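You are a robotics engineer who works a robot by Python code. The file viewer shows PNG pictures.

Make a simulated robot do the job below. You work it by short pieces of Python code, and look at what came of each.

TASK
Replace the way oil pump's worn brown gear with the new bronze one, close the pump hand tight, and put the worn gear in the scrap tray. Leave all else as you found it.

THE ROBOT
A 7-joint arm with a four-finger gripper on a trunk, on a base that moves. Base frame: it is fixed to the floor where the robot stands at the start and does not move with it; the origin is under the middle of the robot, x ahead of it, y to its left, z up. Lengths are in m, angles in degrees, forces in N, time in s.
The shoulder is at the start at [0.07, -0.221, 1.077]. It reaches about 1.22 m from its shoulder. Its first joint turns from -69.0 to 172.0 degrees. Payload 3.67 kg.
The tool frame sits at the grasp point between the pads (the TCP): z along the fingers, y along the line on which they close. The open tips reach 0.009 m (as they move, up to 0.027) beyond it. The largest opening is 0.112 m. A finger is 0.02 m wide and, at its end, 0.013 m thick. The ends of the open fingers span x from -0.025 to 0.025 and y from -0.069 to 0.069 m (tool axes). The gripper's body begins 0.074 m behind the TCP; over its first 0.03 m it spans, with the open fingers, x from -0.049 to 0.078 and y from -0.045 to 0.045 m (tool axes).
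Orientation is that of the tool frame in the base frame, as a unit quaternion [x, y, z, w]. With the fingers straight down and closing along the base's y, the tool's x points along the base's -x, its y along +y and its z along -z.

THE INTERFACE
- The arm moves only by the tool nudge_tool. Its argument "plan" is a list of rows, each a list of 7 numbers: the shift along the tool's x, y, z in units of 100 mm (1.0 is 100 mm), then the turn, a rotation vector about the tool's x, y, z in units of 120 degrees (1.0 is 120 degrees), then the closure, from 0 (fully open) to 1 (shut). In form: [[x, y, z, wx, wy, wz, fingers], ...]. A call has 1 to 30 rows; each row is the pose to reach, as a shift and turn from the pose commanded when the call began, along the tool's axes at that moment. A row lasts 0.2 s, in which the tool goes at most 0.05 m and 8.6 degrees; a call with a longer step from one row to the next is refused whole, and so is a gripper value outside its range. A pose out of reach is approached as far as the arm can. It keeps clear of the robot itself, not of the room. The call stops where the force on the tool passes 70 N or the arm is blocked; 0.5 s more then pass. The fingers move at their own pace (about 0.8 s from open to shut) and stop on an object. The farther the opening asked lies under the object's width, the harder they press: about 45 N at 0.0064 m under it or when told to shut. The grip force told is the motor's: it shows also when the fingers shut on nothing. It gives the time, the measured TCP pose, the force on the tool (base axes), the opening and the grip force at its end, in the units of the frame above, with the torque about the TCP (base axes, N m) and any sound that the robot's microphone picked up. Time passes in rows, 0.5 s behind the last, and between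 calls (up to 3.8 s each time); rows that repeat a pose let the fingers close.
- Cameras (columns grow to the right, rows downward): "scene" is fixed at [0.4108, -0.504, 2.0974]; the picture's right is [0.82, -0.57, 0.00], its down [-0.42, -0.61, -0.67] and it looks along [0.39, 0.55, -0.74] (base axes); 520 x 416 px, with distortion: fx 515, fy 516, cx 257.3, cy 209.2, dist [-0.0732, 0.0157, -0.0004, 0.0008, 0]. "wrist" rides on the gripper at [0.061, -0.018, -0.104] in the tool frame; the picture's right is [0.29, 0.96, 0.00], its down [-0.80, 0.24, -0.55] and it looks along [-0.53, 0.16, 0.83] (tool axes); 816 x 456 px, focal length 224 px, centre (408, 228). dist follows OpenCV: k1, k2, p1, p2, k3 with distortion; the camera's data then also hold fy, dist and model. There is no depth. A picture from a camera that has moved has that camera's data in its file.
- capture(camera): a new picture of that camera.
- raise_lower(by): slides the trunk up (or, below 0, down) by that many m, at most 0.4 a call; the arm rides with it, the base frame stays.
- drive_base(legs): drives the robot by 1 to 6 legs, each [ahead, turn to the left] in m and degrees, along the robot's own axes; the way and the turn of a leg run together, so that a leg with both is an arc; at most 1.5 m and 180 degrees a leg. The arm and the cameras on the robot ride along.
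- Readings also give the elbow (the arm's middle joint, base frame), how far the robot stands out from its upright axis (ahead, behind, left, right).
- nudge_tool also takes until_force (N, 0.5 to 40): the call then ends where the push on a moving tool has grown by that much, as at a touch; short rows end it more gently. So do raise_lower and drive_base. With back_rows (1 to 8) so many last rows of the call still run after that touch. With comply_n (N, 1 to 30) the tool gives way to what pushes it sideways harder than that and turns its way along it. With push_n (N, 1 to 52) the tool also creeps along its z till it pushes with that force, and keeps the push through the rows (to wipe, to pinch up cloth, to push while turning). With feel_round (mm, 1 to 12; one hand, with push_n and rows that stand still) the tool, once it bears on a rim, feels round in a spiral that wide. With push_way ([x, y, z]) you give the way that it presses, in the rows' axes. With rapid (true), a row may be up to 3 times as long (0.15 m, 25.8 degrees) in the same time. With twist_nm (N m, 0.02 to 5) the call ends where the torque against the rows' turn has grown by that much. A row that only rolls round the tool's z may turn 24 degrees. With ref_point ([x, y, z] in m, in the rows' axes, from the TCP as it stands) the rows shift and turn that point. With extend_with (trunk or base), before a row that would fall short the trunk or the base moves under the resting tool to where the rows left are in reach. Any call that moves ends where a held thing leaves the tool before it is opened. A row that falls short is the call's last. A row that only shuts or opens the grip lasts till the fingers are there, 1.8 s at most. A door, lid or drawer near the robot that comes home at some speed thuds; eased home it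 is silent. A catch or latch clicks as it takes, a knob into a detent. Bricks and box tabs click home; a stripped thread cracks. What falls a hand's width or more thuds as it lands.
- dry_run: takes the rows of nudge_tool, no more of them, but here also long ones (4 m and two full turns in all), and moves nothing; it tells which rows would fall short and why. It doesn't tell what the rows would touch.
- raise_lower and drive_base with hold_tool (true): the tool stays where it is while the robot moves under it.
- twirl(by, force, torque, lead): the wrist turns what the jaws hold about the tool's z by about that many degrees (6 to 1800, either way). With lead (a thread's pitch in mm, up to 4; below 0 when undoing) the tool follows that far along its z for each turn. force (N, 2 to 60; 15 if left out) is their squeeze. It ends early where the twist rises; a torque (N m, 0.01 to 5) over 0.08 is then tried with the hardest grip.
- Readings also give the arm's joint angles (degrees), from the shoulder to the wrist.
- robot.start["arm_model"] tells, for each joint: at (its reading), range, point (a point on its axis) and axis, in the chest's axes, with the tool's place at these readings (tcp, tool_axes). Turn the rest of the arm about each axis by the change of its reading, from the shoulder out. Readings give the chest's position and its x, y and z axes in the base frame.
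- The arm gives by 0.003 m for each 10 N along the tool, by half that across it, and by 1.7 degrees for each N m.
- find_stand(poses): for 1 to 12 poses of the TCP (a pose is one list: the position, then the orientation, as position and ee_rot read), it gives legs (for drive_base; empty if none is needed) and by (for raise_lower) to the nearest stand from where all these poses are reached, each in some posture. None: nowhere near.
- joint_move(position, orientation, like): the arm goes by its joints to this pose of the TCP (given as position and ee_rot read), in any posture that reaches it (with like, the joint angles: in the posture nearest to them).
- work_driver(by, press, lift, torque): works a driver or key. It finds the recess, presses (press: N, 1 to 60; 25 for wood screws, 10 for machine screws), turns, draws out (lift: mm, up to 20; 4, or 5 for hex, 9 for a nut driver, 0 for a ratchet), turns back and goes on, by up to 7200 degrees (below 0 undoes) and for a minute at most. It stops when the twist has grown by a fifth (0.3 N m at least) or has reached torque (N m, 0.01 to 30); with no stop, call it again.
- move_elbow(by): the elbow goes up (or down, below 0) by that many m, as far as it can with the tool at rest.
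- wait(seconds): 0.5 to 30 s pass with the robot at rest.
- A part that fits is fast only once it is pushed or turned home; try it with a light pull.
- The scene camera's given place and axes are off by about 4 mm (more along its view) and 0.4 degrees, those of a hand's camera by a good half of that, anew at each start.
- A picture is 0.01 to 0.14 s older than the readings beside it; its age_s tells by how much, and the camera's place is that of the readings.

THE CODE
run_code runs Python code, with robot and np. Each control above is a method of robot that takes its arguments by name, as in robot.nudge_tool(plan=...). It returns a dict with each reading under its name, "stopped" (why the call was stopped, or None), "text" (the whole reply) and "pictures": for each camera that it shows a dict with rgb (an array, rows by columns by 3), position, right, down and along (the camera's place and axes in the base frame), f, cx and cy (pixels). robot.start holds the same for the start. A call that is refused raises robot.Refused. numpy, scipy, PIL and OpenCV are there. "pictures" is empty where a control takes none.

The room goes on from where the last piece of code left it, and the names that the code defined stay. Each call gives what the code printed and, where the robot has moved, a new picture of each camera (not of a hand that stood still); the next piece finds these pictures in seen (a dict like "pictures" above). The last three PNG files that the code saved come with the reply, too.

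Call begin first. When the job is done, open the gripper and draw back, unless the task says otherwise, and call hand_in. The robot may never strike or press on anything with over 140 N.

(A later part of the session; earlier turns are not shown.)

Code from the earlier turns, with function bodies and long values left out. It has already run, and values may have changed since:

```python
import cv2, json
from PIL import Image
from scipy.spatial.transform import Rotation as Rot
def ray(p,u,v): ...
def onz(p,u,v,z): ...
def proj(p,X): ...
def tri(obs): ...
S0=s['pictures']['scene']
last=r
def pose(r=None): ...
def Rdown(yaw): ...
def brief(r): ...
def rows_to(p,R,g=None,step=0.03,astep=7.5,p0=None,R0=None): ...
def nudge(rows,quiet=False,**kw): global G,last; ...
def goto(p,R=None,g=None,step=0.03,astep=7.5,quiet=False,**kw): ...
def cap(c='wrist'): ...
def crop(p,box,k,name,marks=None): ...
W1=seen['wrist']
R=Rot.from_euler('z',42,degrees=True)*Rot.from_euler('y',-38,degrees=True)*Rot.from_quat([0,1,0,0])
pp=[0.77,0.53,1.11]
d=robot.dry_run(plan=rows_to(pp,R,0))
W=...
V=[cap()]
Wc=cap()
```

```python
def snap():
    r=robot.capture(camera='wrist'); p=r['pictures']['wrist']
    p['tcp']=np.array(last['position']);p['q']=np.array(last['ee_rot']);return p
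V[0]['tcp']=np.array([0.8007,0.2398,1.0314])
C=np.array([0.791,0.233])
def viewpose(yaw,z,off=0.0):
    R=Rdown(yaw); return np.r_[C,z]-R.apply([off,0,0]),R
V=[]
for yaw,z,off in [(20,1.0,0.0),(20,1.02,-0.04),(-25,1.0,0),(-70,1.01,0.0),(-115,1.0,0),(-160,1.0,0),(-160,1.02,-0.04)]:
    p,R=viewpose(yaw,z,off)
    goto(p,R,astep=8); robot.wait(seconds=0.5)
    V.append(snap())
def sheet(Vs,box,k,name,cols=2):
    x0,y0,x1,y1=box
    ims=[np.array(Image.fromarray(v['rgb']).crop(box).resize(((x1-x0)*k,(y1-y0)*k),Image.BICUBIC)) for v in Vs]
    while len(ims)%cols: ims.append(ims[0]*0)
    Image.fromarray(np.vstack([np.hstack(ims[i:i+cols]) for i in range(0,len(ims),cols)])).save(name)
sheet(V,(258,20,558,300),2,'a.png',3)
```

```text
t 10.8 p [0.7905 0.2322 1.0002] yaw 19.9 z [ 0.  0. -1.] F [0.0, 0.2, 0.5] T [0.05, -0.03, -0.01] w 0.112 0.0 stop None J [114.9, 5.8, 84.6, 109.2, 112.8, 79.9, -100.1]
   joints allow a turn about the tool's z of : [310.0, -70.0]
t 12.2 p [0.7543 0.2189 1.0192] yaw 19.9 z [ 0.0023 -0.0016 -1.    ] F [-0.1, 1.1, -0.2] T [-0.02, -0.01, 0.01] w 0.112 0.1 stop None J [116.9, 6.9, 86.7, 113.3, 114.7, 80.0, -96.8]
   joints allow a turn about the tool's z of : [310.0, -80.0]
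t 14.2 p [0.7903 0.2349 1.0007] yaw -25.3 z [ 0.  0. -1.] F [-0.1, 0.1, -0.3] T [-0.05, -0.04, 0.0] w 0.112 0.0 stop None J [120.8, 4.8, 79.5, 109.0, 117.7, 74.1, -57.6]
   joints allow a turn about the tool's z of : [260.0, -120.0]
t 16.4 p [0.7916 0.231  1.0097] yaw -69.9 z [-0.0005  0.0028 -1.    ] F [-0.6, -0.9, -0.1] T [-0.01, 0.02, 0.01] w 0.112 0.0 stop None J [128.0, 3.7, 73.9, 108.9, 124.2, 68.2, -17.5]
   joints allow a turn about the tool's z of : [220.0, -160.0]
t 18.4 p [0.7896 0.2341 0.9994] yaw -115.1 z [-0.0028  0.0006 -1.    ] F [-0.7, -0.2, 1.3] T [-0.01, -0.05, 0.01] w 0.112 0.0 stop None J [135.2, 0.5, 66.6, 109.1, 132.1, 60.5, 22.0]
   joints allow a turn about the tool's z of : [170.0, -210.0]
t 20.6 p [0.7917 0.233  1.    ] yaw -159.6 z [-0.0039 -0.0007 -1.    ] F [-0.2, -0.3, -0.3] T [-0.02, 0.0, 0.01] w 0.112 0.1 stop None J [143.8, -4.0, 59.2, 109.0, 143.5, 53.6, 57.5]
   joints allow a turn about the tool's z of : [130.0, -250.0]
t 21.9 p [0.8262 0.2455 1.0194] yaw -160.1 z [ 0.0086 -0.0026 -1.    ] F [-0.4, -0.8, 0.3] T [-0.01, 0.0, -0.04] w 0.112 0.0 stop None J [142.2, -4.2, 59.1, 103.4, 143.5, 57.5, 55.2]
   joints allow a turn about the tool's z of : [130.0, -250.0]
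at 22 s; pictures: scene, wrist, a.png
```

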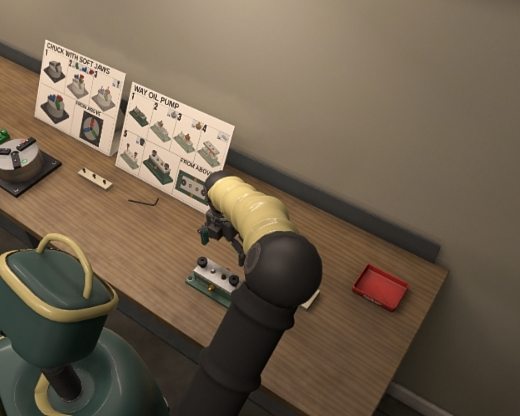

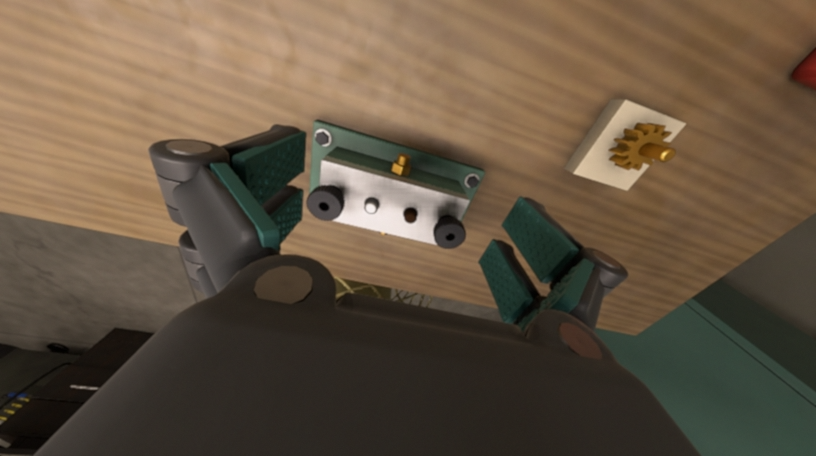

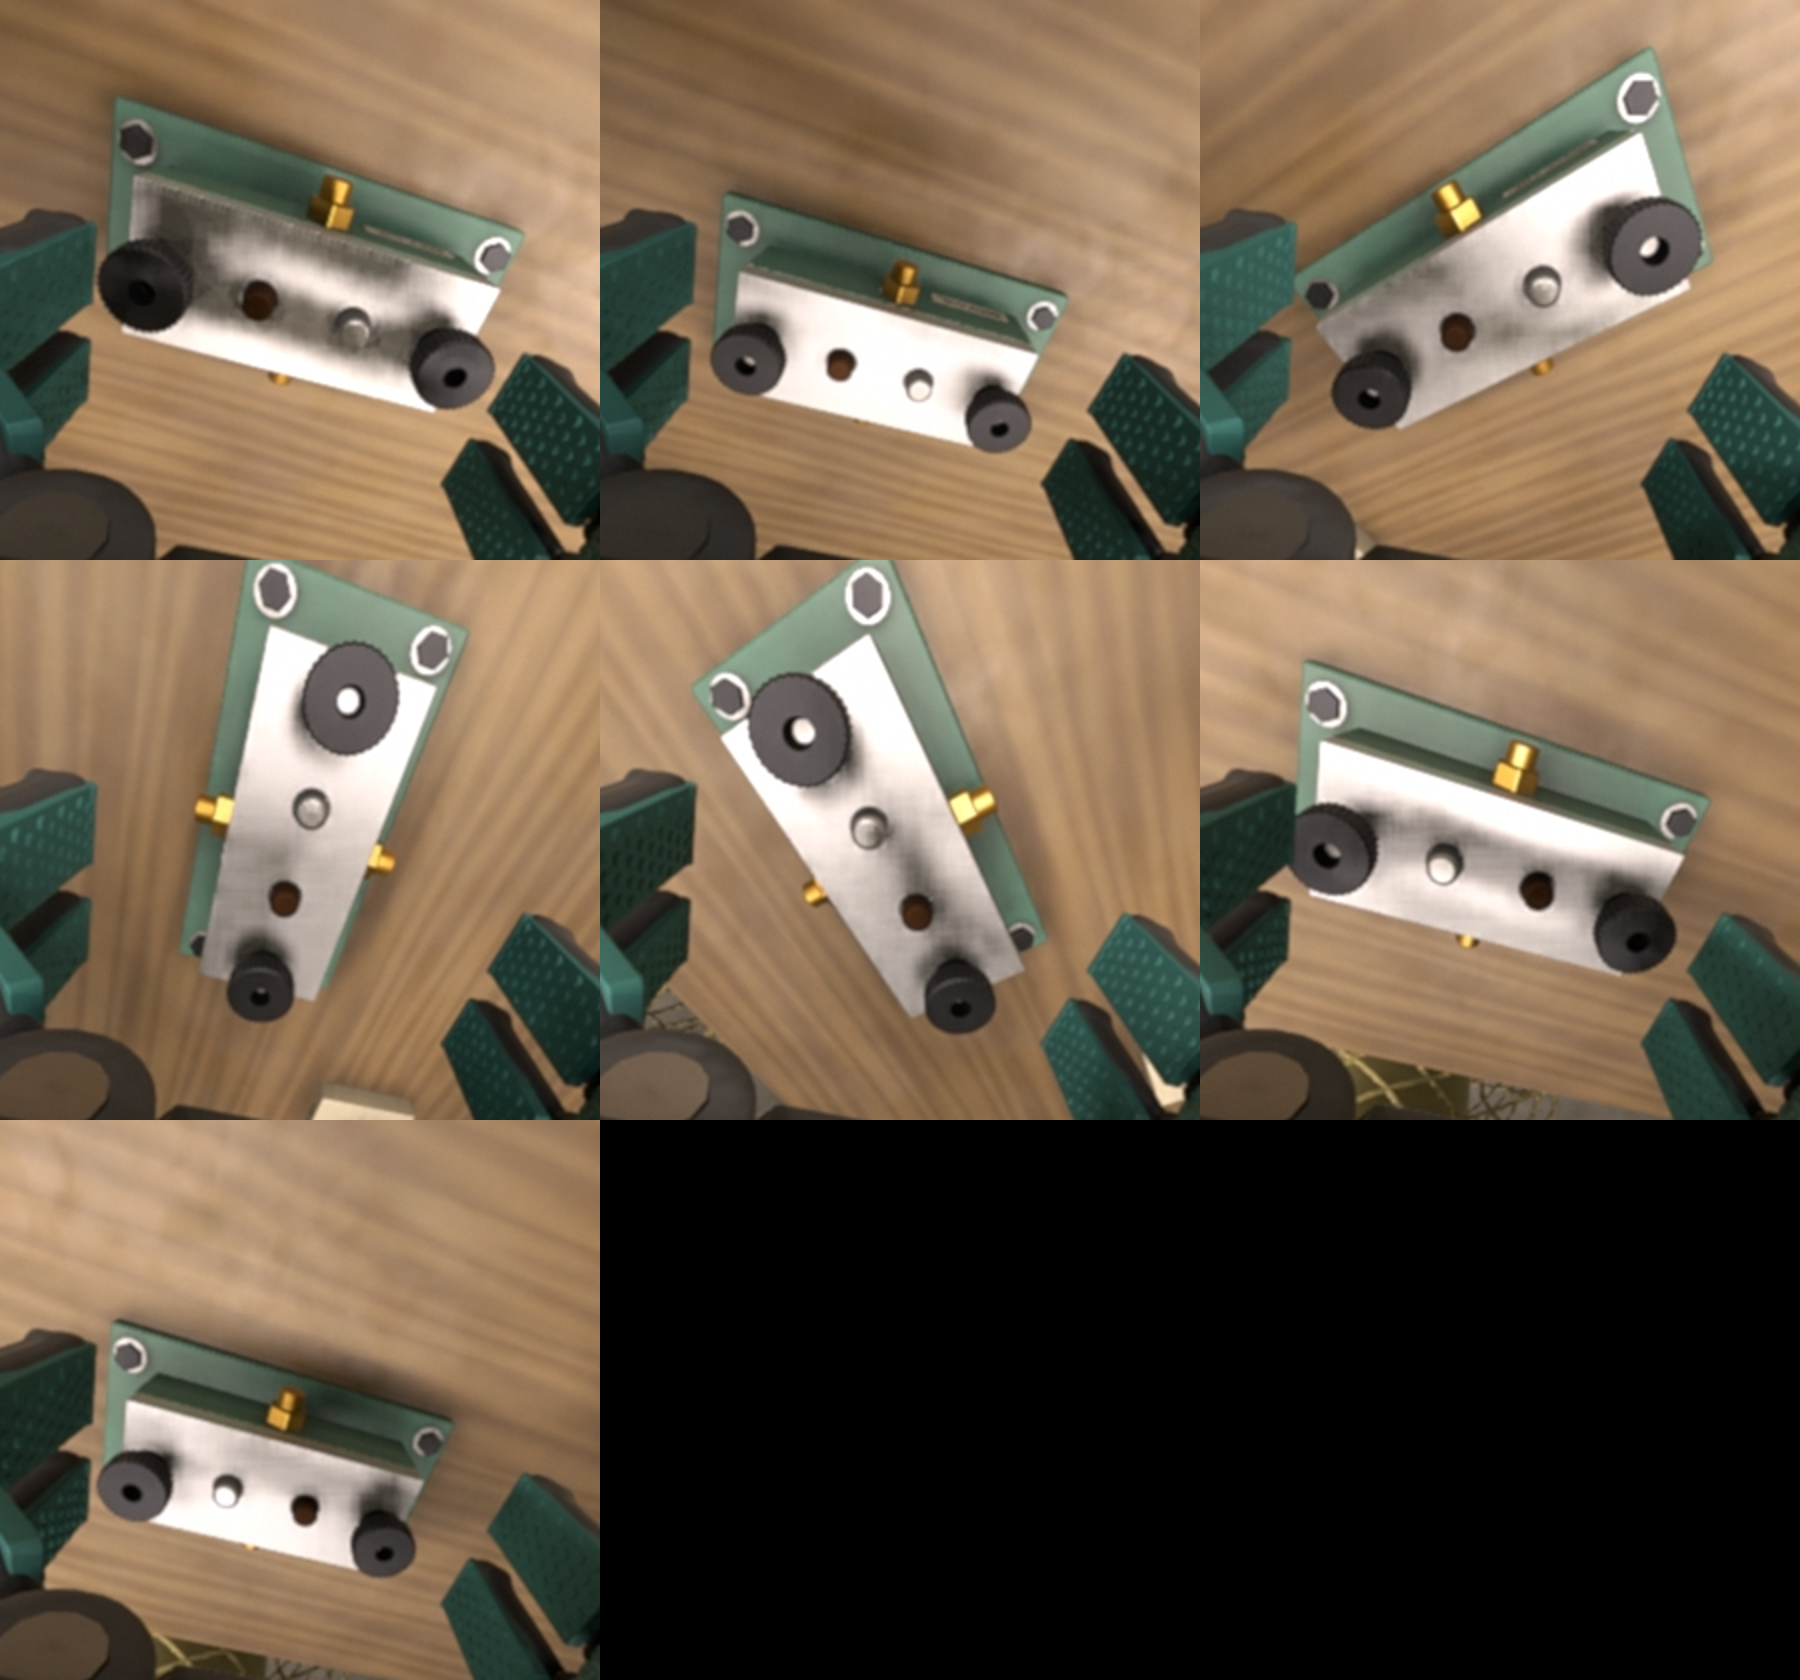

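```python
from scipy.optimize import least_squares
picks=[
dict(bFR=(117,97),bFL=(524,234),oFR=(135,141),oFL=(494,257),cFR=(135,176),cFL=(499,289),cBR=(123,332),cBL=(435,411),nR=(142,292),nL=(455,377),sS=(354,332),sB=(259,303)),
dict(bFR=(725,193),bFL=(1067,297),oFR=(740,228),oFL=(1043,317),cFR=(739,271),cFL=(1037,353),nR=(746,365),nL=(999,429),sS=(919,389),sB=(840,368)),
dict(bFL=(1651,46),oFL=(1640,97),oFR=(1320,295),cFL=(1642,134),cFR=(1316,324),cBL=(1690,287),cBR=(1399,428),nL=(1654,250),nR=(1370,397),sS=(1544,290),sB=(1457,335),bBL=(1712,262)),
dict(oFL=(274,588),oBL=(432,650),bBL=(468,633),cFL=(271,626),cBL=(436,686),cFR=(201,973),cBR=(315,1000),nL=(350,701),nR=(260,996),sS=(311,813),sB=(284,903),bFR=(181,951)),
dict(oBL=(868,594),oFL=(727,697),bFL=(692,686),cBL=(869,634),cFL=(721,738),cBR=(1024,969),cFR=(913,1017),nL=(798,733),nR=(960,1008),sS=(869,833),sB=(917,916),bBR=(1047,941)),
dict(bBL=(1305,660),bBR=(1709,799),oBL=(1324,704),oBR=(1681,822),cBL=(1321,742),cBR=(1684,856),cFL=(1310,893),nL=(1326,855),nR=(1637,942),sS=(1442,869),sB=(1537,895)),
dict(bBL=(113,1321),bBR=(454,1421),oBL=(128,1355),oBR=(429,1442),cBL=(127,1400),cBR=(423,1479),nL=(131,1493),nR=(385,1554),sS=(226,1495),sB=(304,1514))]
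obs=[]
for i,pk in enumerate(picks):
    ox,oy=600*(i%3),560*(i//3)
    for n,(X,Y) in pk.items(): obs.append((i,n,258+(X-ox)/2,20+(Y-oy)/2))
names=sorted({o[1] for o in obs})
def corr(p,c,e=np.zeros(6)):
    M=np.stack([p['right'],p['down'],p['along']],1); U,_,Vt=np.linalg.svd(M); M=U@Vt
    M2=Rot.from_rotvec(e[3:]).as_matrix()@M@Rot.from_rotvec(c[3:6]).as_matrix()
    q=dict(p); q['position']=p['position']+M@c[:3]+e[:3]; q['right'],q['down'],q['along']=M2.T
    return q
X0=np.array([tri([(V[i],u,v) for i,m,u,v in obs if m==n])[0] for n in names])
def res(x):
    c=x[:6];E=x[6:6+6*len(V)].reshape(-1,6);X=x[6+6*len(V):].reshape(-1,3)
    cams=[corr(v,c,e) for v,e in zip(V,E)]
    r=[(proj(cams[i],X[names.index(n)])[0]-[u,v])/0.4 for i,n,u,v in obs]
    return np.r_[np.ravel(r),c[:3]/0.002,c[3:]/0.004,(E[:,:3]/0.0004).ravel(),(E[:,3:]/0.001).ravel()]
sol=least_squares(res,np.r_[np.zeros(6+6*len(V)),X0.ravel()],x_scale=0.001,loss='soft_l1',f_scale=2)
CAL=sol.x[:6];print('cal',CAL,'rms px',np.sqrt(np.mean((sol.fun[:2*len(obs)]*.4)**2)))
print(sol.x[6:6+6*len(V)].reshape(-1,6)*1000)
P={n:x for n,x in zip(names,sol.x[6+6*len(V):].reshape(-1,3))}
ctr=(P['nL']+P['nR'])/2; ay=P['nL']-P['nR'];ay[2]=0;ay/=np.linalg.norm(ay);ax=np.array([ay[1],-ay[0],0])
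print('ctr',ctr,'yaw',np.degrees(np.arctan2(ax[1],ax[0])))
for n in names: print(n,P[n],'local mm',np.round([(P[n]-ctr)@ax*1e3,(P[n]-ctr)@ay*1e3],1))
```

```text
cal [ 0.0008  0.0018  0.0008  0.0004  0.0006 -0.0005] rms px 0.2897984553475393
[[ 0.3415 -0.4053 -0.6276 -0.2527 -0.1812 -0.1051]
 [-0.7119  0.6412  0.3962  0.56    0.576   0.4847]
 [-0.0365 -1.4142 -0.1652 -1.3356  0.1507  0.1784]
 [ 0.3403  0.8662 -0.1012  0.8828 -0.4196 -0.7159]
 [ 0.2983 -0.3682  0.3137 -0.2626 -0.3852  0.3985]
 [ 0.2829  0.0266 -0.1889  0.0581 -0.3935  0.1687]
 [-0.9254  0.2961  0.3146  0.223   1.0658 -0.3874]]
ctr [0.7889 0.2354 0.9627] yaw 20.49554860436589
bBL [0.7996 0.3349 0.8893] local mm [44.8 89.5]
bBR [0.8628 0.1658 0.8858] local mm [ 44.8 -91.1]
bFL [0.7156 0.3044 0.8873] local mm [-44.6  90.3]
bFR [0.779  0.1351 0.8871] local mm [-44.4 -90.5]
cBL [0.7918 0.3072 0.9389] local mm [27.8 66.3]
cBR [0.8388 0.1829 0.9385] local mm [ 28.3 -66.6]
cFL [0.7397 0.2876 0.9386] local mm [-27.8  66.1]
cFR [0.7867 0.1627 0.9371] local mm [-27.6 -67.3]
nL [0.7698 0.2866 0.9629] local mm [ 0.  54.7]
nR [0.8081 0.1842 0.9625] local mm [ -0.  -54.7]
oBL [0.7914 0.3218 0.8929] local mm [32.5 80. ]
oBR [0.8477 0.1729 0.8954] local mm [ 33.1 -79.1]
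oFL [0.7306 0.2989 0.8939] local mm [-32.5  79.9]
oFR [0.7871 0.1486 0.8927] local mm [-32.1 -80.7]
sB [0.7952 0.2184 0.9455] local mm [ -0.1 -18.2]
sS [0.7825 0.2527 0.9465] local mm [ 0.  18.4]
at 22 s; pictures: none, as the robot has not moved
```

```python
YAW=20.5
def cc(p): return corr(p,CAL)
print(tri([(cc(V[6]),666,155),(S0,304.5,284.7)]))
def L(a,b,z): return np.r_[ctr[:2],0]+ax*a+ay*b+np.array([0,0,z])
def loc(X): return np.array([(X-ctr)@ax,(X-ctr)@ay,X[2]])
g0=tri([(cc(V[6]),666,155),(S0,304.5,284.7)])[0];print(loc(g0))
VG=[]
goto([g0[0]-0.0,g0[1],1.02],Rdown(-160),astep=8)
for yaw,z in [(-160,0.985),(-70,0.985),(20,0.985)]:
    goto([g0[0],g0[1],z],Rdown(yaw),astep=8);robot.wait(seconds=0.5);VG.append(snap())
sheet(VG,(338,100,478,240),6,'a.png',2)
Image.fromarray(np.vstack([v['rgb'] for v in VG])).save('b.png')
```

```text
(array([0.97  , 0.0692, 0.9262]), [array([-1.5,  0.6]), array([ 0.3, -0.2])])
[ 0.1114 -0.2191  0.9262]
t 24.4 p [0.9711 0.0726 1.0199] yaw -159.9 z [-0.0063  0.0009 -1.    ] F [-0.2, -0.5, -0.9] T [-0.01, 0.02, 0.0] w 0.112 0.1 stop None J [137.4, 10.8, 49.4, 100.6, 137.5, 62.4, 39.5]
   joints allow a turn about the tool's z of : [150.0, -230.0]
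t 25.3 p [0.9704 0.0674 0.9846] yaw -160.1 z [ 0.0095  0.0037 -0.9999] F [0.4, 0.5, -0.8] T [0.02, -0.01, 0.03] w 0.112 0.1 stop None J [136.4, 10.2, 47.4, 102.8, 135.5, 58.3, 40.8]
   joints allow a turn about the tool's z of : [150.0, -230.0]
t 28.6 p [0.9707 0.0686 0.9866] yaw -69.9 z [-0.0056 -0.001  -1.    ] F [-0.9, 1.1, 0.3] T [0.05, -0.01, 0.01] w 0.112 0.1 stop None J [124.2, 18.1, 63.0, 102.2, 120.5, 71.1, -39.4]
   joints allow a turn about the tool's z of : [240.0, -140.0]
t 31.9 p [0.9688 0.0692 0.9833] yaw 19.7 z [-0.0016 -0.0023 -1.    ] F [0.1, 0.2, 0.9] T [0.0, -0.01, 0.0] w 0.112 0.0 stop None J [114.6, 21.5, 74.8, 102.5, 111.4, 80.2, -124.0]
   joints allow a turn about the tool's z of : [330.0, -50.0]
at 32 s; pictures: scene, wrist, a.png, b.png
```

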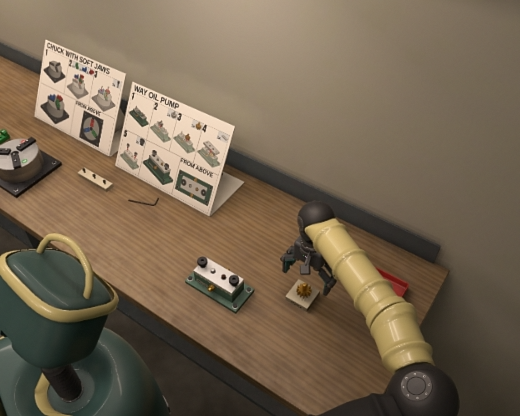

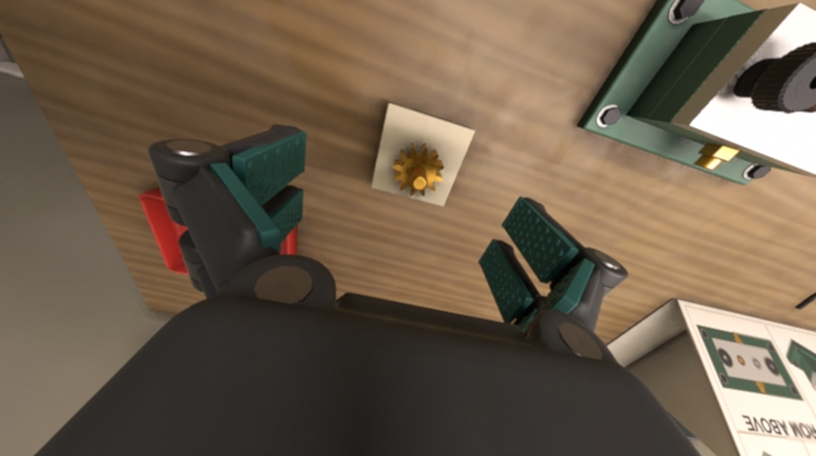

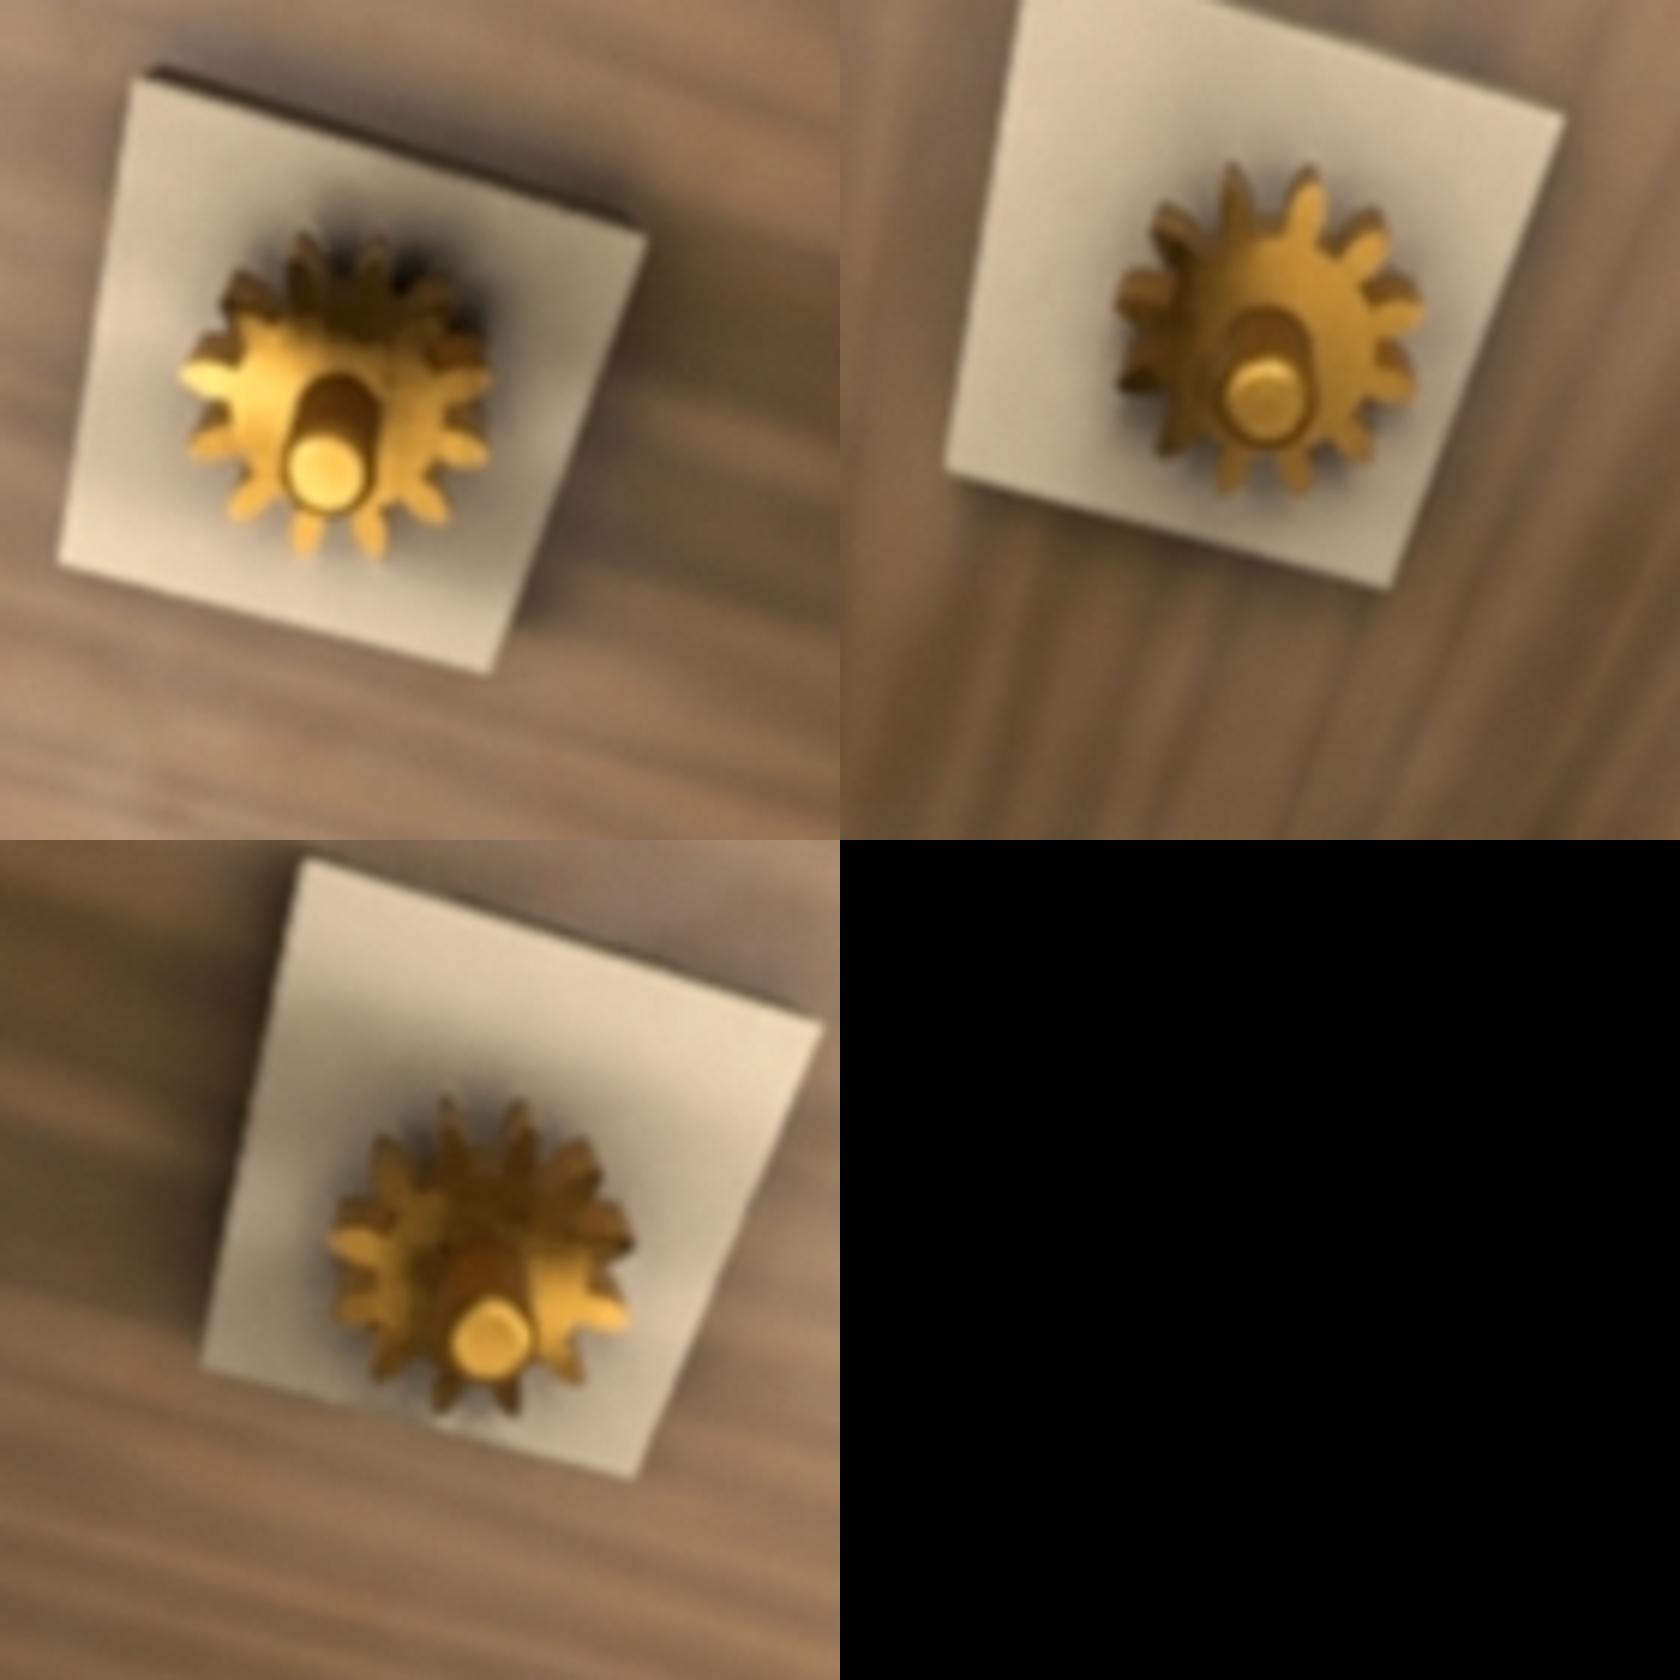

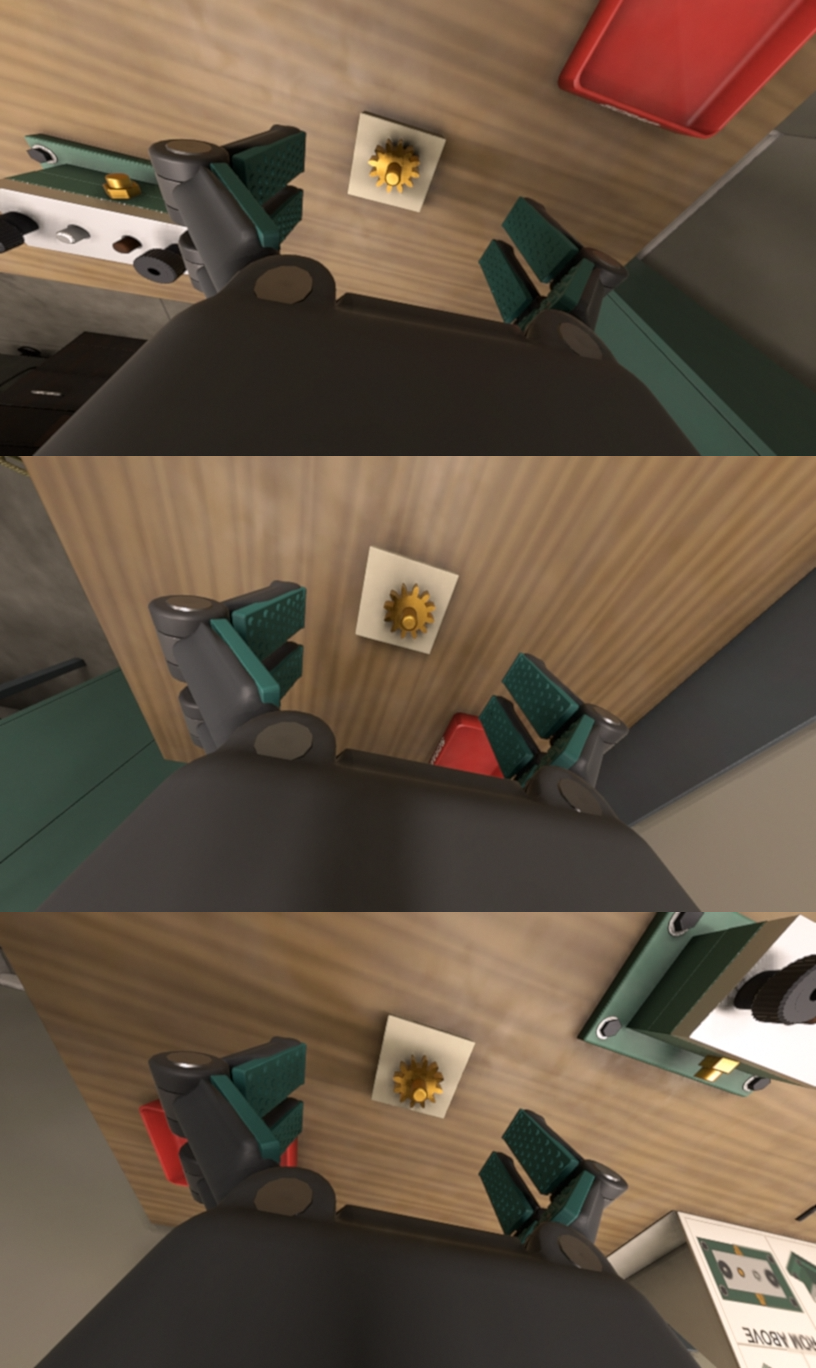

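```python
def pk(i,X,Y): return (cc(VG[i]),338+(X-840*(i%2))/6,100+(Y-840*(i//2))/6)
gtop,e=tri([pk(0,326,472),pk(1,1266,397),pk(2,491,1340)]);print('gear top',gtop,e,loc(gtop))
print('block',tri([pk(0,490,675),pk(1,944,468),pk(2,303,856)]))
print('block',tri([pk(0,648,237),pk(1,1391,590),pk(2,200,1366)]))
print('block',tri([pk(0,133,77),pk(1,1566,117),pk(2,636,1479)]))
print('tooth',tri([pk(0,181,374),pk(1,1311,180),pk(2,629,1319)]))
def ortho(p,cen,z,half=0.03,k=12000,ux=None,uy=None):
    # view from above, right = -ay, up = +ax
    n=int(2*half*k); t=(np.arange(n)+.5)/k-half
    A,B=np.meshgrid(t,t)
    X=np.r_[cen[:2],z]+A.reshape(-1,1)*(-ay)+B.reshape(-1,1)*(-ax)
    uv=proj(p,X).astype(np.float32)-.5
    return cv2.remap(p['rgb'],uv[:,0].reshape(n,n),uv[:,1].reshape(n,n),cv2.INTER_CUBIC)
def vert(p,cen,half=0.03,k=12000):
    # vertical plane through cen facing the camera
    d=np.array(cen)-p['position'];d[2]=0;d/=np.linalg.norm(d);rt=np.array([d[1],-d[0],0])
    n=int(2*half*k); t=(np.arange(n)+.5)/k-half
    A,B=np.meshgrid(t,t)
    X=np.array(cen)+A.reshape(-1,1)*rt+B.reshape(-1,1)*np.array([0,0,-1.])
    uv=proj(p,X).astype(np.float32)-.5
    return cv2.remap(p['rgb'],uv[:,0].reshape(n,n),uv[:,1].reshape(n,n),cv2.INTER_CUBIC)
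def grid(im,k=12000,step=0.005,gamma=1):
    im=(255*(im/255.)**gamma).astype(np.uint8).copy();n=im.shape[0];c=n//2;s_=step*k
    m=int(c/s_)
    for i in range(-m,m+1):
        for j in range(-m,m+1):
            cv2.circle(im,(int(c+i*s_),int(c+j*s_)),2 if (i and j) else 3,(255,0,0) if (i and j) else (0,80,255),-1)
    return im
a=grid(vert(cc(VG[2]),np.r_[P['nR'][:2],0.95]),gamma=.6)
b=grid(vert(cc(VG[0]),np.r_[P['nR'][:2],0.95]),gamma=.6)
c=grid(vert(cc(V[6]),np.r_[gtop[:2],0.91]))
d=grid(ortho(cc(V[3]),P['nL'],P['nL'][2]),gamma=.6)
Image.fromarray(np.vstack([np.hstack([a,b]),np.hstack([c,d])])).save('a.png')
print('tray',tri([(cc(VG[0]),559,83),(S0,352.5,285)]), tri([(cc(VG[0]),710,136),(S0,392.5,307.5)]))
```

```text
gear top [0.9657 0.0783 0.9331] [array([0.2, 0.8]), array([ 0.5, -1.1]), array([-0.8,  0.3])] [ 0.1105 -0.2091  0.9331]
block (array([0.9406, 0.031 , 0.8966]), [array([0.1, 0.4]), array([-0. , -0.8]), array([-0.8,  0.5])])
block (array([1.0067, 0.0559, 0.8962]), [array([-0. ,  0.8]), array([ 0.2, -1.2]), array([-1.1,  0.6])])
block (array([0.9816, 0.1217, 0.8964]), [array([0.4, 1.2]), array([ 0.7, -1.8]), array([-1.1,  0.4])])
tooth (array([0.9582, 0.0975, 0.9122]), [array([0.5, 0.8]), array([ 0.6, -1.1]), array([-0.5,  0.2])])
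tray (array([1.0932, 0.0102, 0.8858]), [array([ 6.8, -4. ]), array([-1.4,  0.8])]) (array([ 1.1344, -0.1117,  0.897 ]), [array([-4.8,  1.9]), array([ 0.6, -0.6])])
at 32 s; pictures: a.png
```

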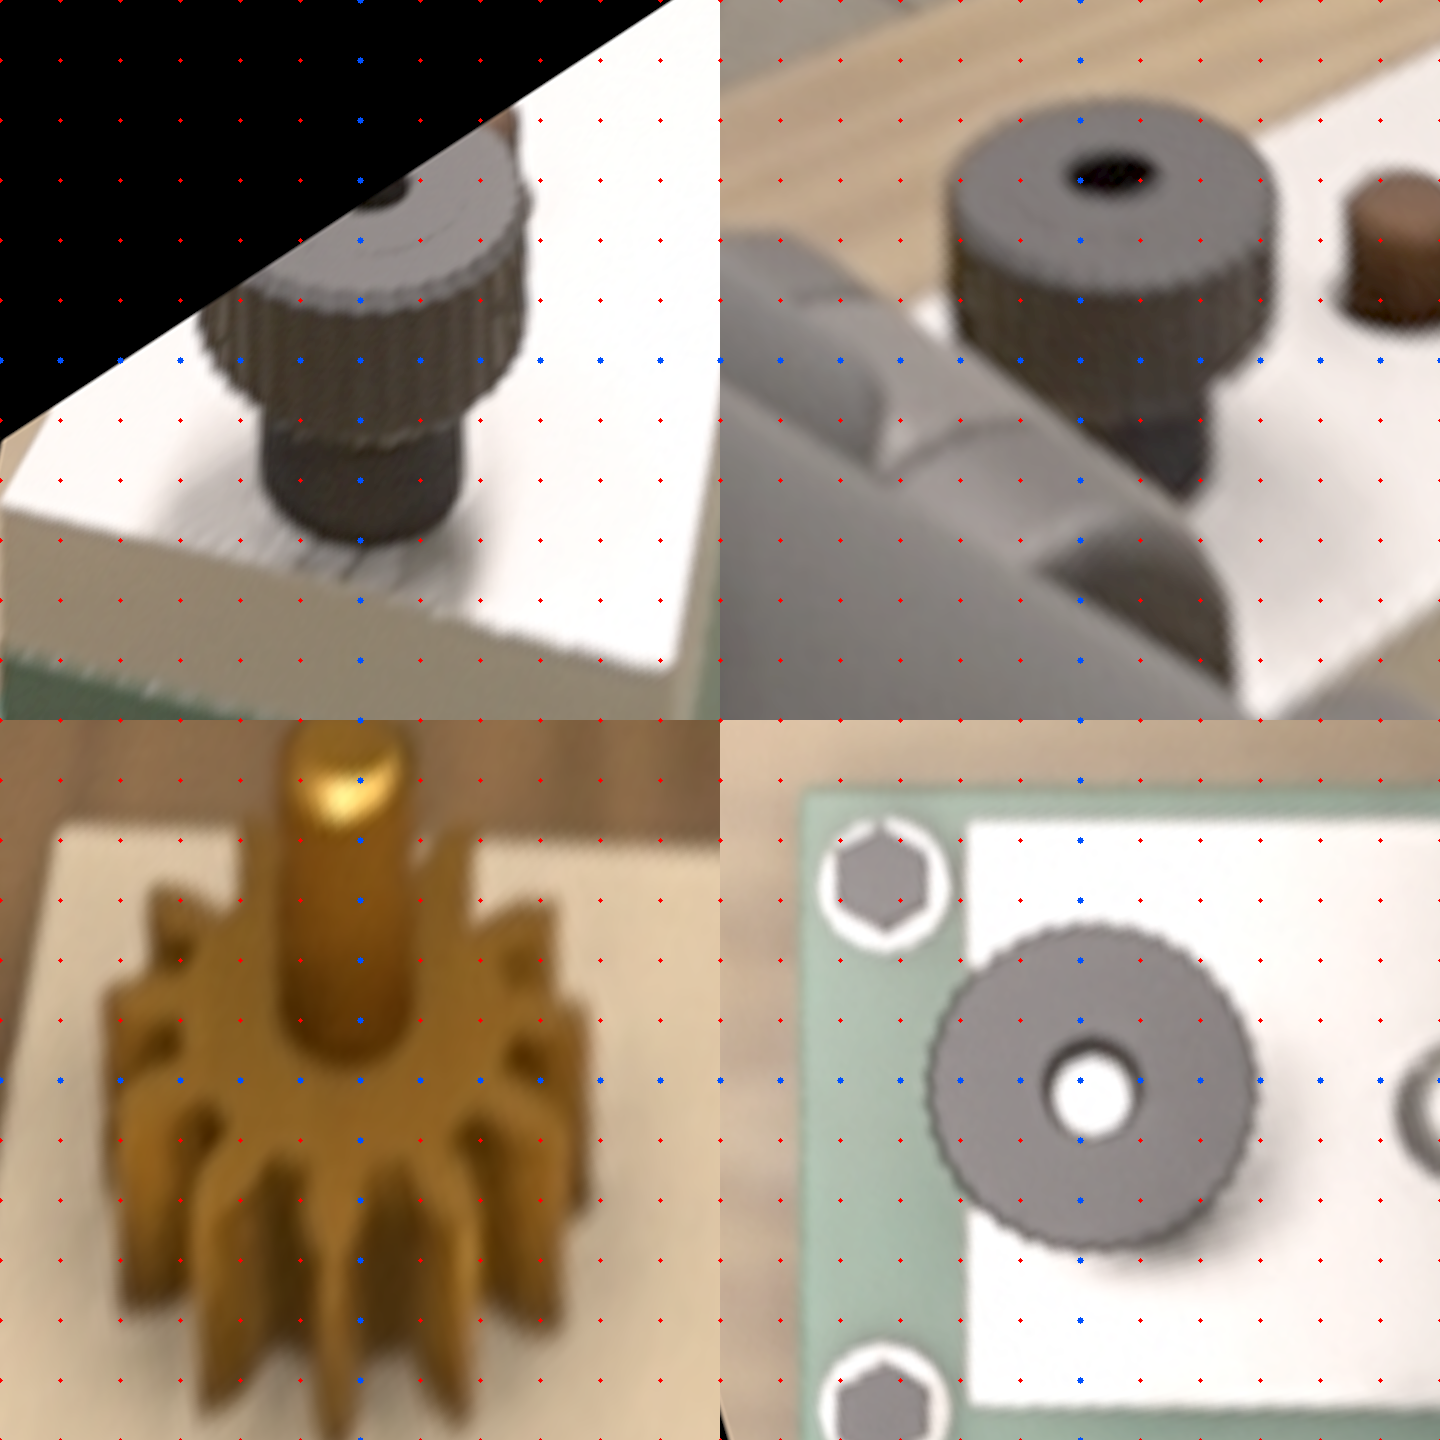

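```python
goto([0.90,0.10,1.0],Rdown(YAW))
FT={}
for g in (0.5,0.75,0.9,1.0):
    nudge([[0,0,0,0,0,0,g]]); FT[g]=snap(); FT[g]['w']=last['grip_width']
nudge([[0,0,0,0,0,0,0.5]])
sheet(list(FT.values()),(338,120,498,280),5,'a.png',2)
```

```text
t 33.4 p [0.8993 0.0984 0.9985] yaw 20.6 z [ 0.0023 -0.0016 -1.    ] F [1.4, 0.1, 0.8] T [-0.03, -0.01, 0.05] w 0.112 0.1 stop None J [117.6, 19.8, 76.2, 109.0, 113.5, 78.7, -117.2]
   joints allow a turn about the tool's z of : [320.0, -60.0]
t 34.1 p [0.9011 0.0971 0.9995] yaw 20.6 z [ 0.0004 -0.002  -1.    ] F [0.4, -0.3, 1.3] T [0.01, -0.01, 0.02] w 0.0559 0.0 stop None J [117.6, 19.9, 76.2, 108.9, 113.6, 78.7, -117.4]
   mean force : [-0.31, 0.09, 0.33]
   joints allow a turn about the tool's z of : [320.0, -60.0]
t 34.7 p [0.9006 0.0973 0.9993] yaw 20.6 z [ 0.0004 -0.002  -1.    ] F [0.5, -0.2, 0.9] T [0.02, 0.0, 0.03] w 0.0284 0.4 stop None J [117.6, 19.9, 76.2, 109.0, 113.6, 78.7, -117.3]
   mean force : [0.06, -0.39, -0.47]
   joints allow a turn about the tool's z of : [320.0, -60.0]
t 35.3 p [0.9021 0.0982 1.0001] yaw 20.6 z [ 0.0004 -0.002  -1.    ] F [0.4, -0.4, -0.5] T [0.04, 0.03, 0.02] w 0.0113 0.2 stop None J [117.5, 19.8, 76.2, 108.9, 113.6, 78.7, -117.4]
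   mean force : [0.16, -0.09, 0.13]
   joints allow a turn about the tool's z of : [320.0, -60.0]
t 35.9 p [0.9022 0.098  0.9999] yaw 20.6 z [ 0.0004 -0.002  -1.    ] F [0.7, 0.1, 1.2] T [-0.03, 0.01, -0.01] w 0.0001 33.7 stop None J [117.5, 19.9, 76.2, 108.9, 113.6, 78.7, -117.4]
   mean force : [0.28, -0.01, -0.06]
   joints allow a turn about the tool's z of : [320.0, -60.0]
t 37.0 p [0.9019 0.0978 0.9997] yaw 20.6 z [ 0.  0. -1.] F [-0.7, -0.3, -1.3] T [0.02, -0.01, 0.02] w 0.0559 0.0 stop None J [117.5, 19.9, 76.2, 108.9, 113.6, 78.7, -117.4]
   mean force : [-0.01, 0.13, 0.11]
   joints allow a turn about the tool's z of : [320.0, -60.0]
at 37 s; pictures: scene, wrist, a.png
```

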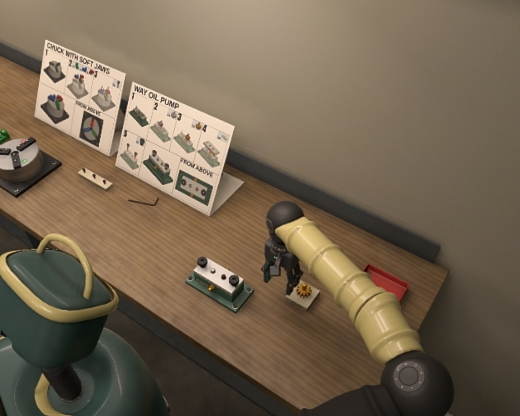

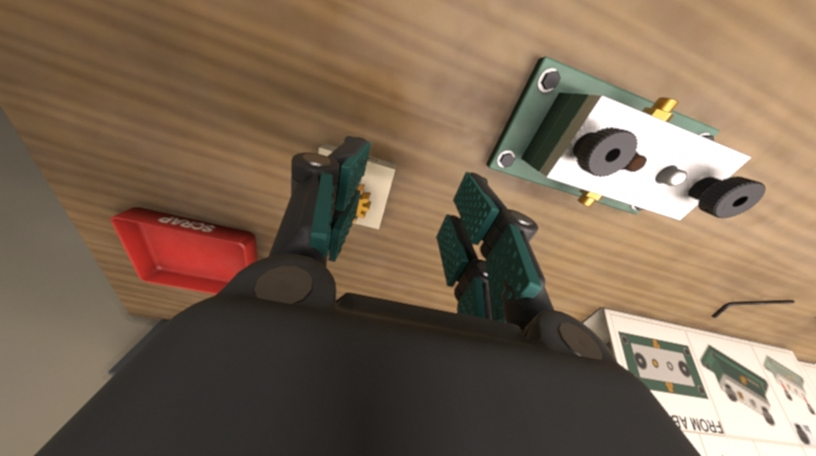

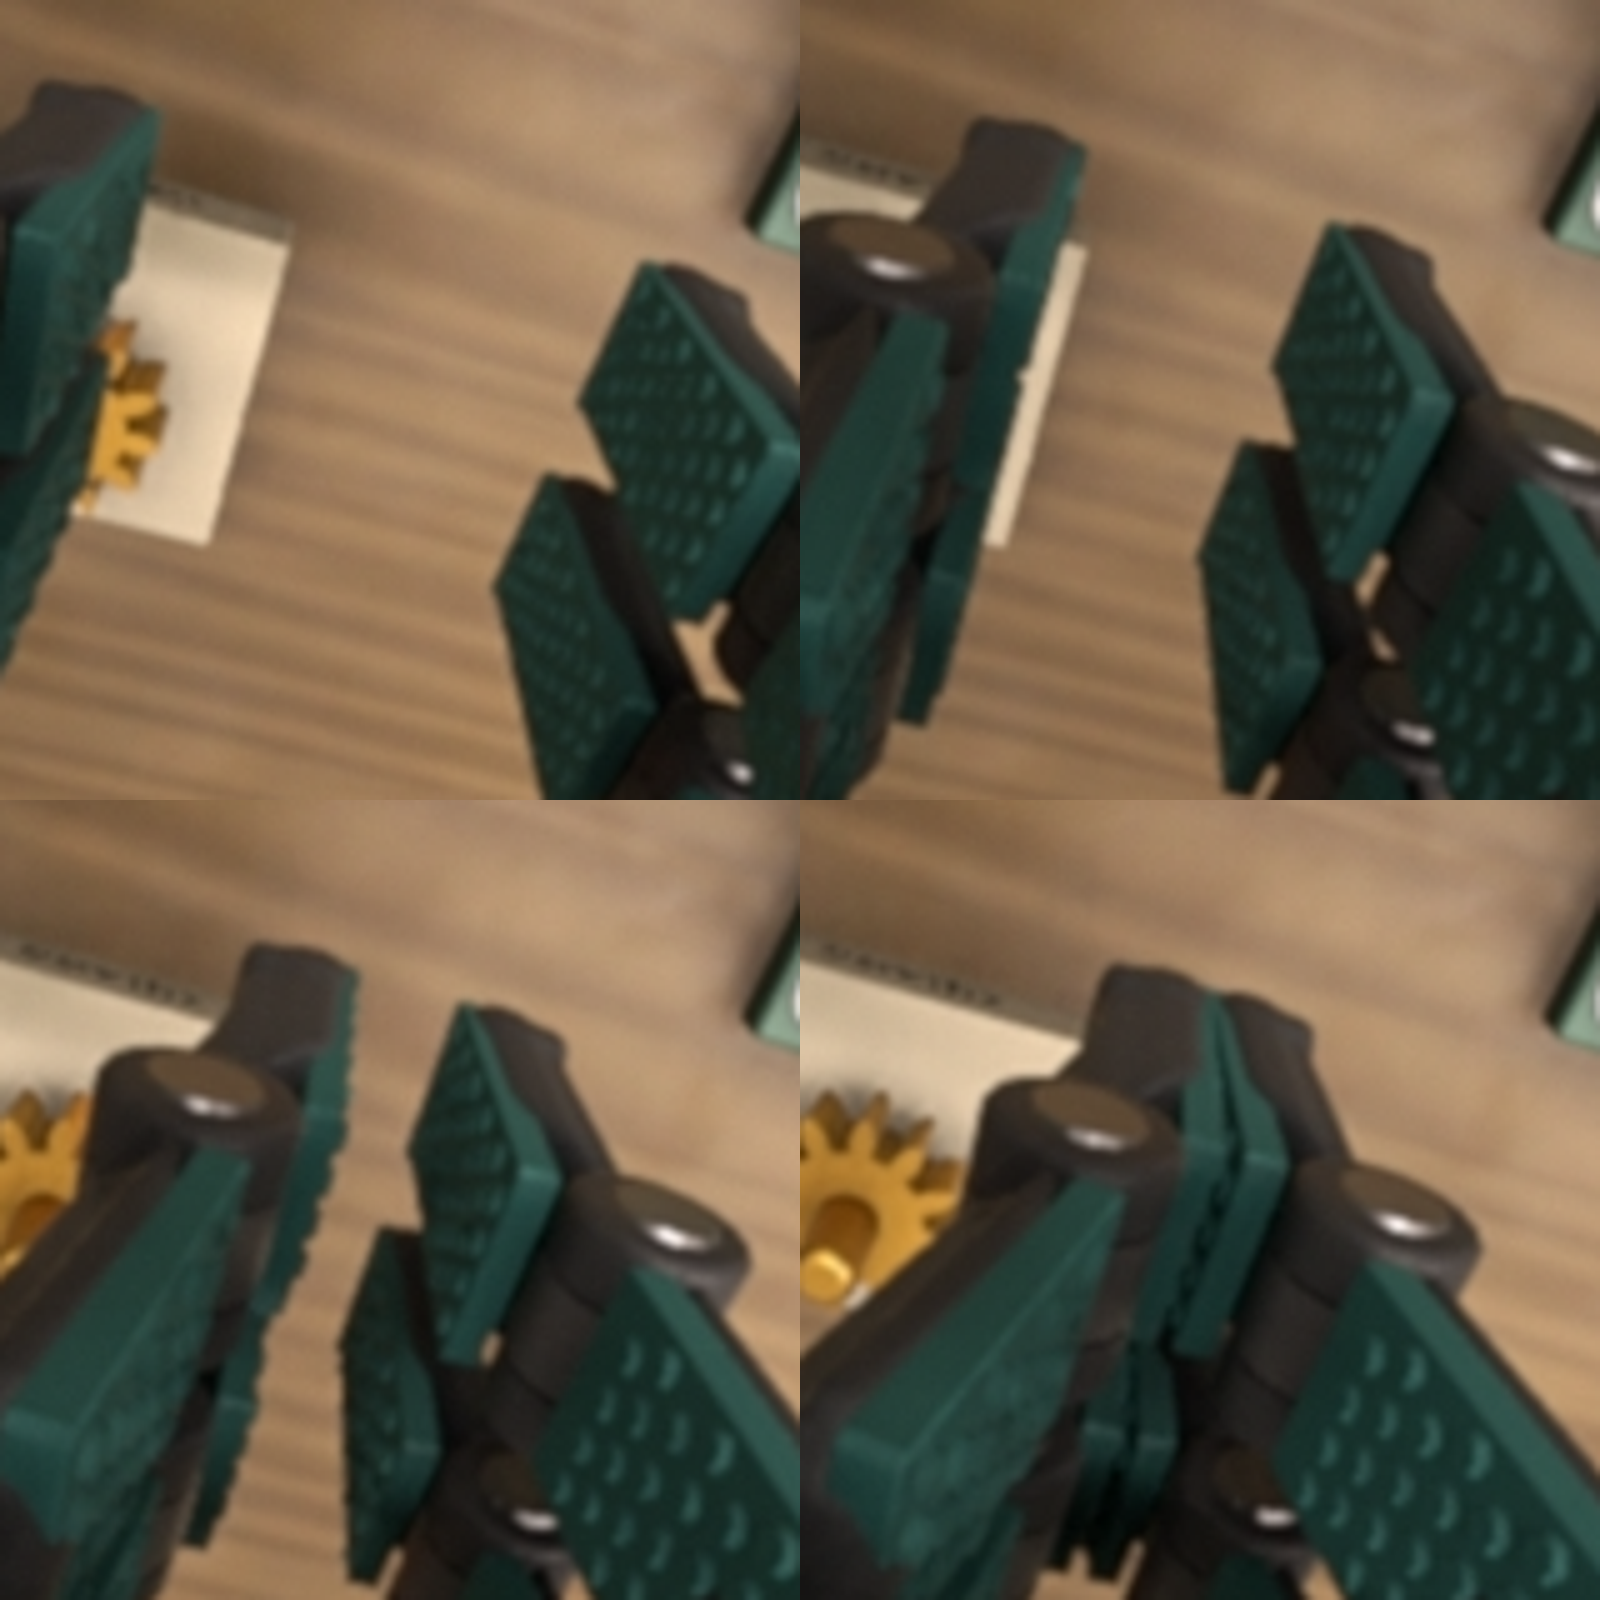

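```python
# camera in tool frame
def toolcam(p,raw=False):
    R=Rot.from_quat(p['q']); q=dict(p if raw else cc(p))
    q['position']=R.inv().apply(q['position']-p['tcp'])
    for k in('right','down','along'): q[k]=R.inv().apply(q[k])
    return q
for g in FT: 
    t=toolcam(FT[g],True); print(t['position'],t['right'],t['down'],t['along'])
al=np.array([-0.061,0.018,0.104]);
TC=dict(f=224.1,cx=408.,cy=228.,position=np.array([0.061,-0.018,-0.104]))
ts=[toolcam(v,True) for v in list(FT.values())+V+VG]
for k in('right','down','along'): TC[k]=np.mean([t[k] for t in ts],0)
print(np.mean([t['position'] for t in ts],0),np.std([t['position'] for t in ts],0))
TC=cc(TC);print(TC)
def onplane(p,u,v,i,val):
    o,d=ray(p,u,v);return o+d*(val-o[i])/d[i]
tp={0.5:[(160,108),(645,262),(579,402),(547,474),(494,585),(770,445)],0.75:[(1087,148),(1329,224),(1272,365),(1244,441),(1198,555),(1418,392)],0.9:[(358,972),(462,1003),(408,1147),(381,1228),(339,1340),(524,1170)]}
for i,(g,pts) in enumerate(tp.items()):
    w=FT[g]['w'];uv=[(338+(X%800)/5,120+(Y%800)/5) for X,Y in pts]
    print(g,w)
    a=onplane(TC,*uv[0],0,0.025);b=onplane(TC,*uv[1],0,0.025);print(' x=.025:',a,b)
    for u in uv[1:]: print('   y=w/2',onplane(TC,*u,1,w/2))
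    for u,x in zip(uv[1:],(0.025,0.005,-0.005,-0.025,0.025)): print('   x given',onplane(TC,*u,0,x))
```

```text
[ 0.0594 -0.0183 -0.1031] [ 0.2893  0.9572 -0.0021] [-0.7967  0.2396 -0.555 ] [-0.5307  0.1622  0.8319]
[ 0.0594 -0.0183 -0.1031] [ 0.2892  0.9573 -0.0025] [-0.7967  0.2393 -0.555 ] [-0.5307  0.1626  0.8319]
[ 0.0607 -0.0174 -0.1026] [ 0.2886  0.9575 -0.0025] [-0.7966  0.2387 -0.5554] [-0.5312  0.1623  0.8316]
[ 0.0606 -0.0174 -0.1026] [ 0.2887  0.9575 -0.0027] [-0.7965  0.2386 -0.5554] [-0.5312  0.1625  0.8316]
[ 0.0607 -0.0183 -0.1031] [0.0013 0.0009 0.0007]
{'f': 224.1, 'cx': 408.0, 'cy': 228.0, 'position': array([ 0.0593, -0.0167, -0.1043]), 'right': array([ 0.2902,  0.957 , -0.0013]), 'down': array([-0.7971,  0.2409, -0.5537]), 'along': array([-0.5296,  0.1618,  0.8327])}
0.5 0.0559
 x=.025: [ 0.025  -0.0285  0.0281] [0.025  0.0309 0.0261]
   y=w/2 [0.0272 0.0279 0.0179]
   y=w/2 [0.0087 0.0279 0.0183]
   y=w/2 [-0.0016  0.0279  0.0179]
   y=w/2 [-0.0201  0.0279  0.0185]
   y=w/2 [ 0.0278  0.0279 -0.0259]
   x given [0.025  0.0309 0.0261]
   x given [0.005  0.0312 0.0272]
   x given [-0.005   0.0304  0.0247]
   x given [-0.025   0.0307  0.026 ]
   x given [ 0.025   0.032  -0.0188]
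0.75 0.0284
 x=.025: [ 0.025  -0.0136  0.0277] [0.025  0.0161 0.0271]
   y=w/2 [0.027  0.0142 0.0194]
   y=w/2 [0.0089 0.0142 0.0199]
   y=w/2 [-0.0014  0.0142  0.0189]
   y=w/2 [-0.0197  0.0142  0.0193]
   y=w/2 [ 0.0288  0.0142 -0.0264]
   x given [0.025  0.0161 0.0271]
   x given [0.005  0.0166 0.0294]
   x given [-0.005   0.016   0.0261]
   x given [-0.025   0.0163  0.0276]
   x given [ 0.025   0.0181 -0.0167]
0.9 0.0113
 x=.025: [ 0.025  -0.0051  0.0268] [0.025  0.0077 0.0272]
   y=w/2 [0.0279 0.0056 0.0162]
   y=w/2 [0.0098 0.0056 0.0176]
   y=w/2 [-0.0007  0.0056  0.0164]
   y=w/2 [-0.0186  0.0056  0.0176]
   y=w/2 [ 0.0297  0.0056 -0.0296]
   x given [0.025  0.0077 0.0272]
   x given [0.005  0.0078 0.0294]
   x given [-0.005   0.0072  0.025 ]
   x given [-0.025   0.0075  0.0276]
   x given [ 0.025   0.0092 -0.0177]
at 37 s; pictures: none, as the robot has not moved
```

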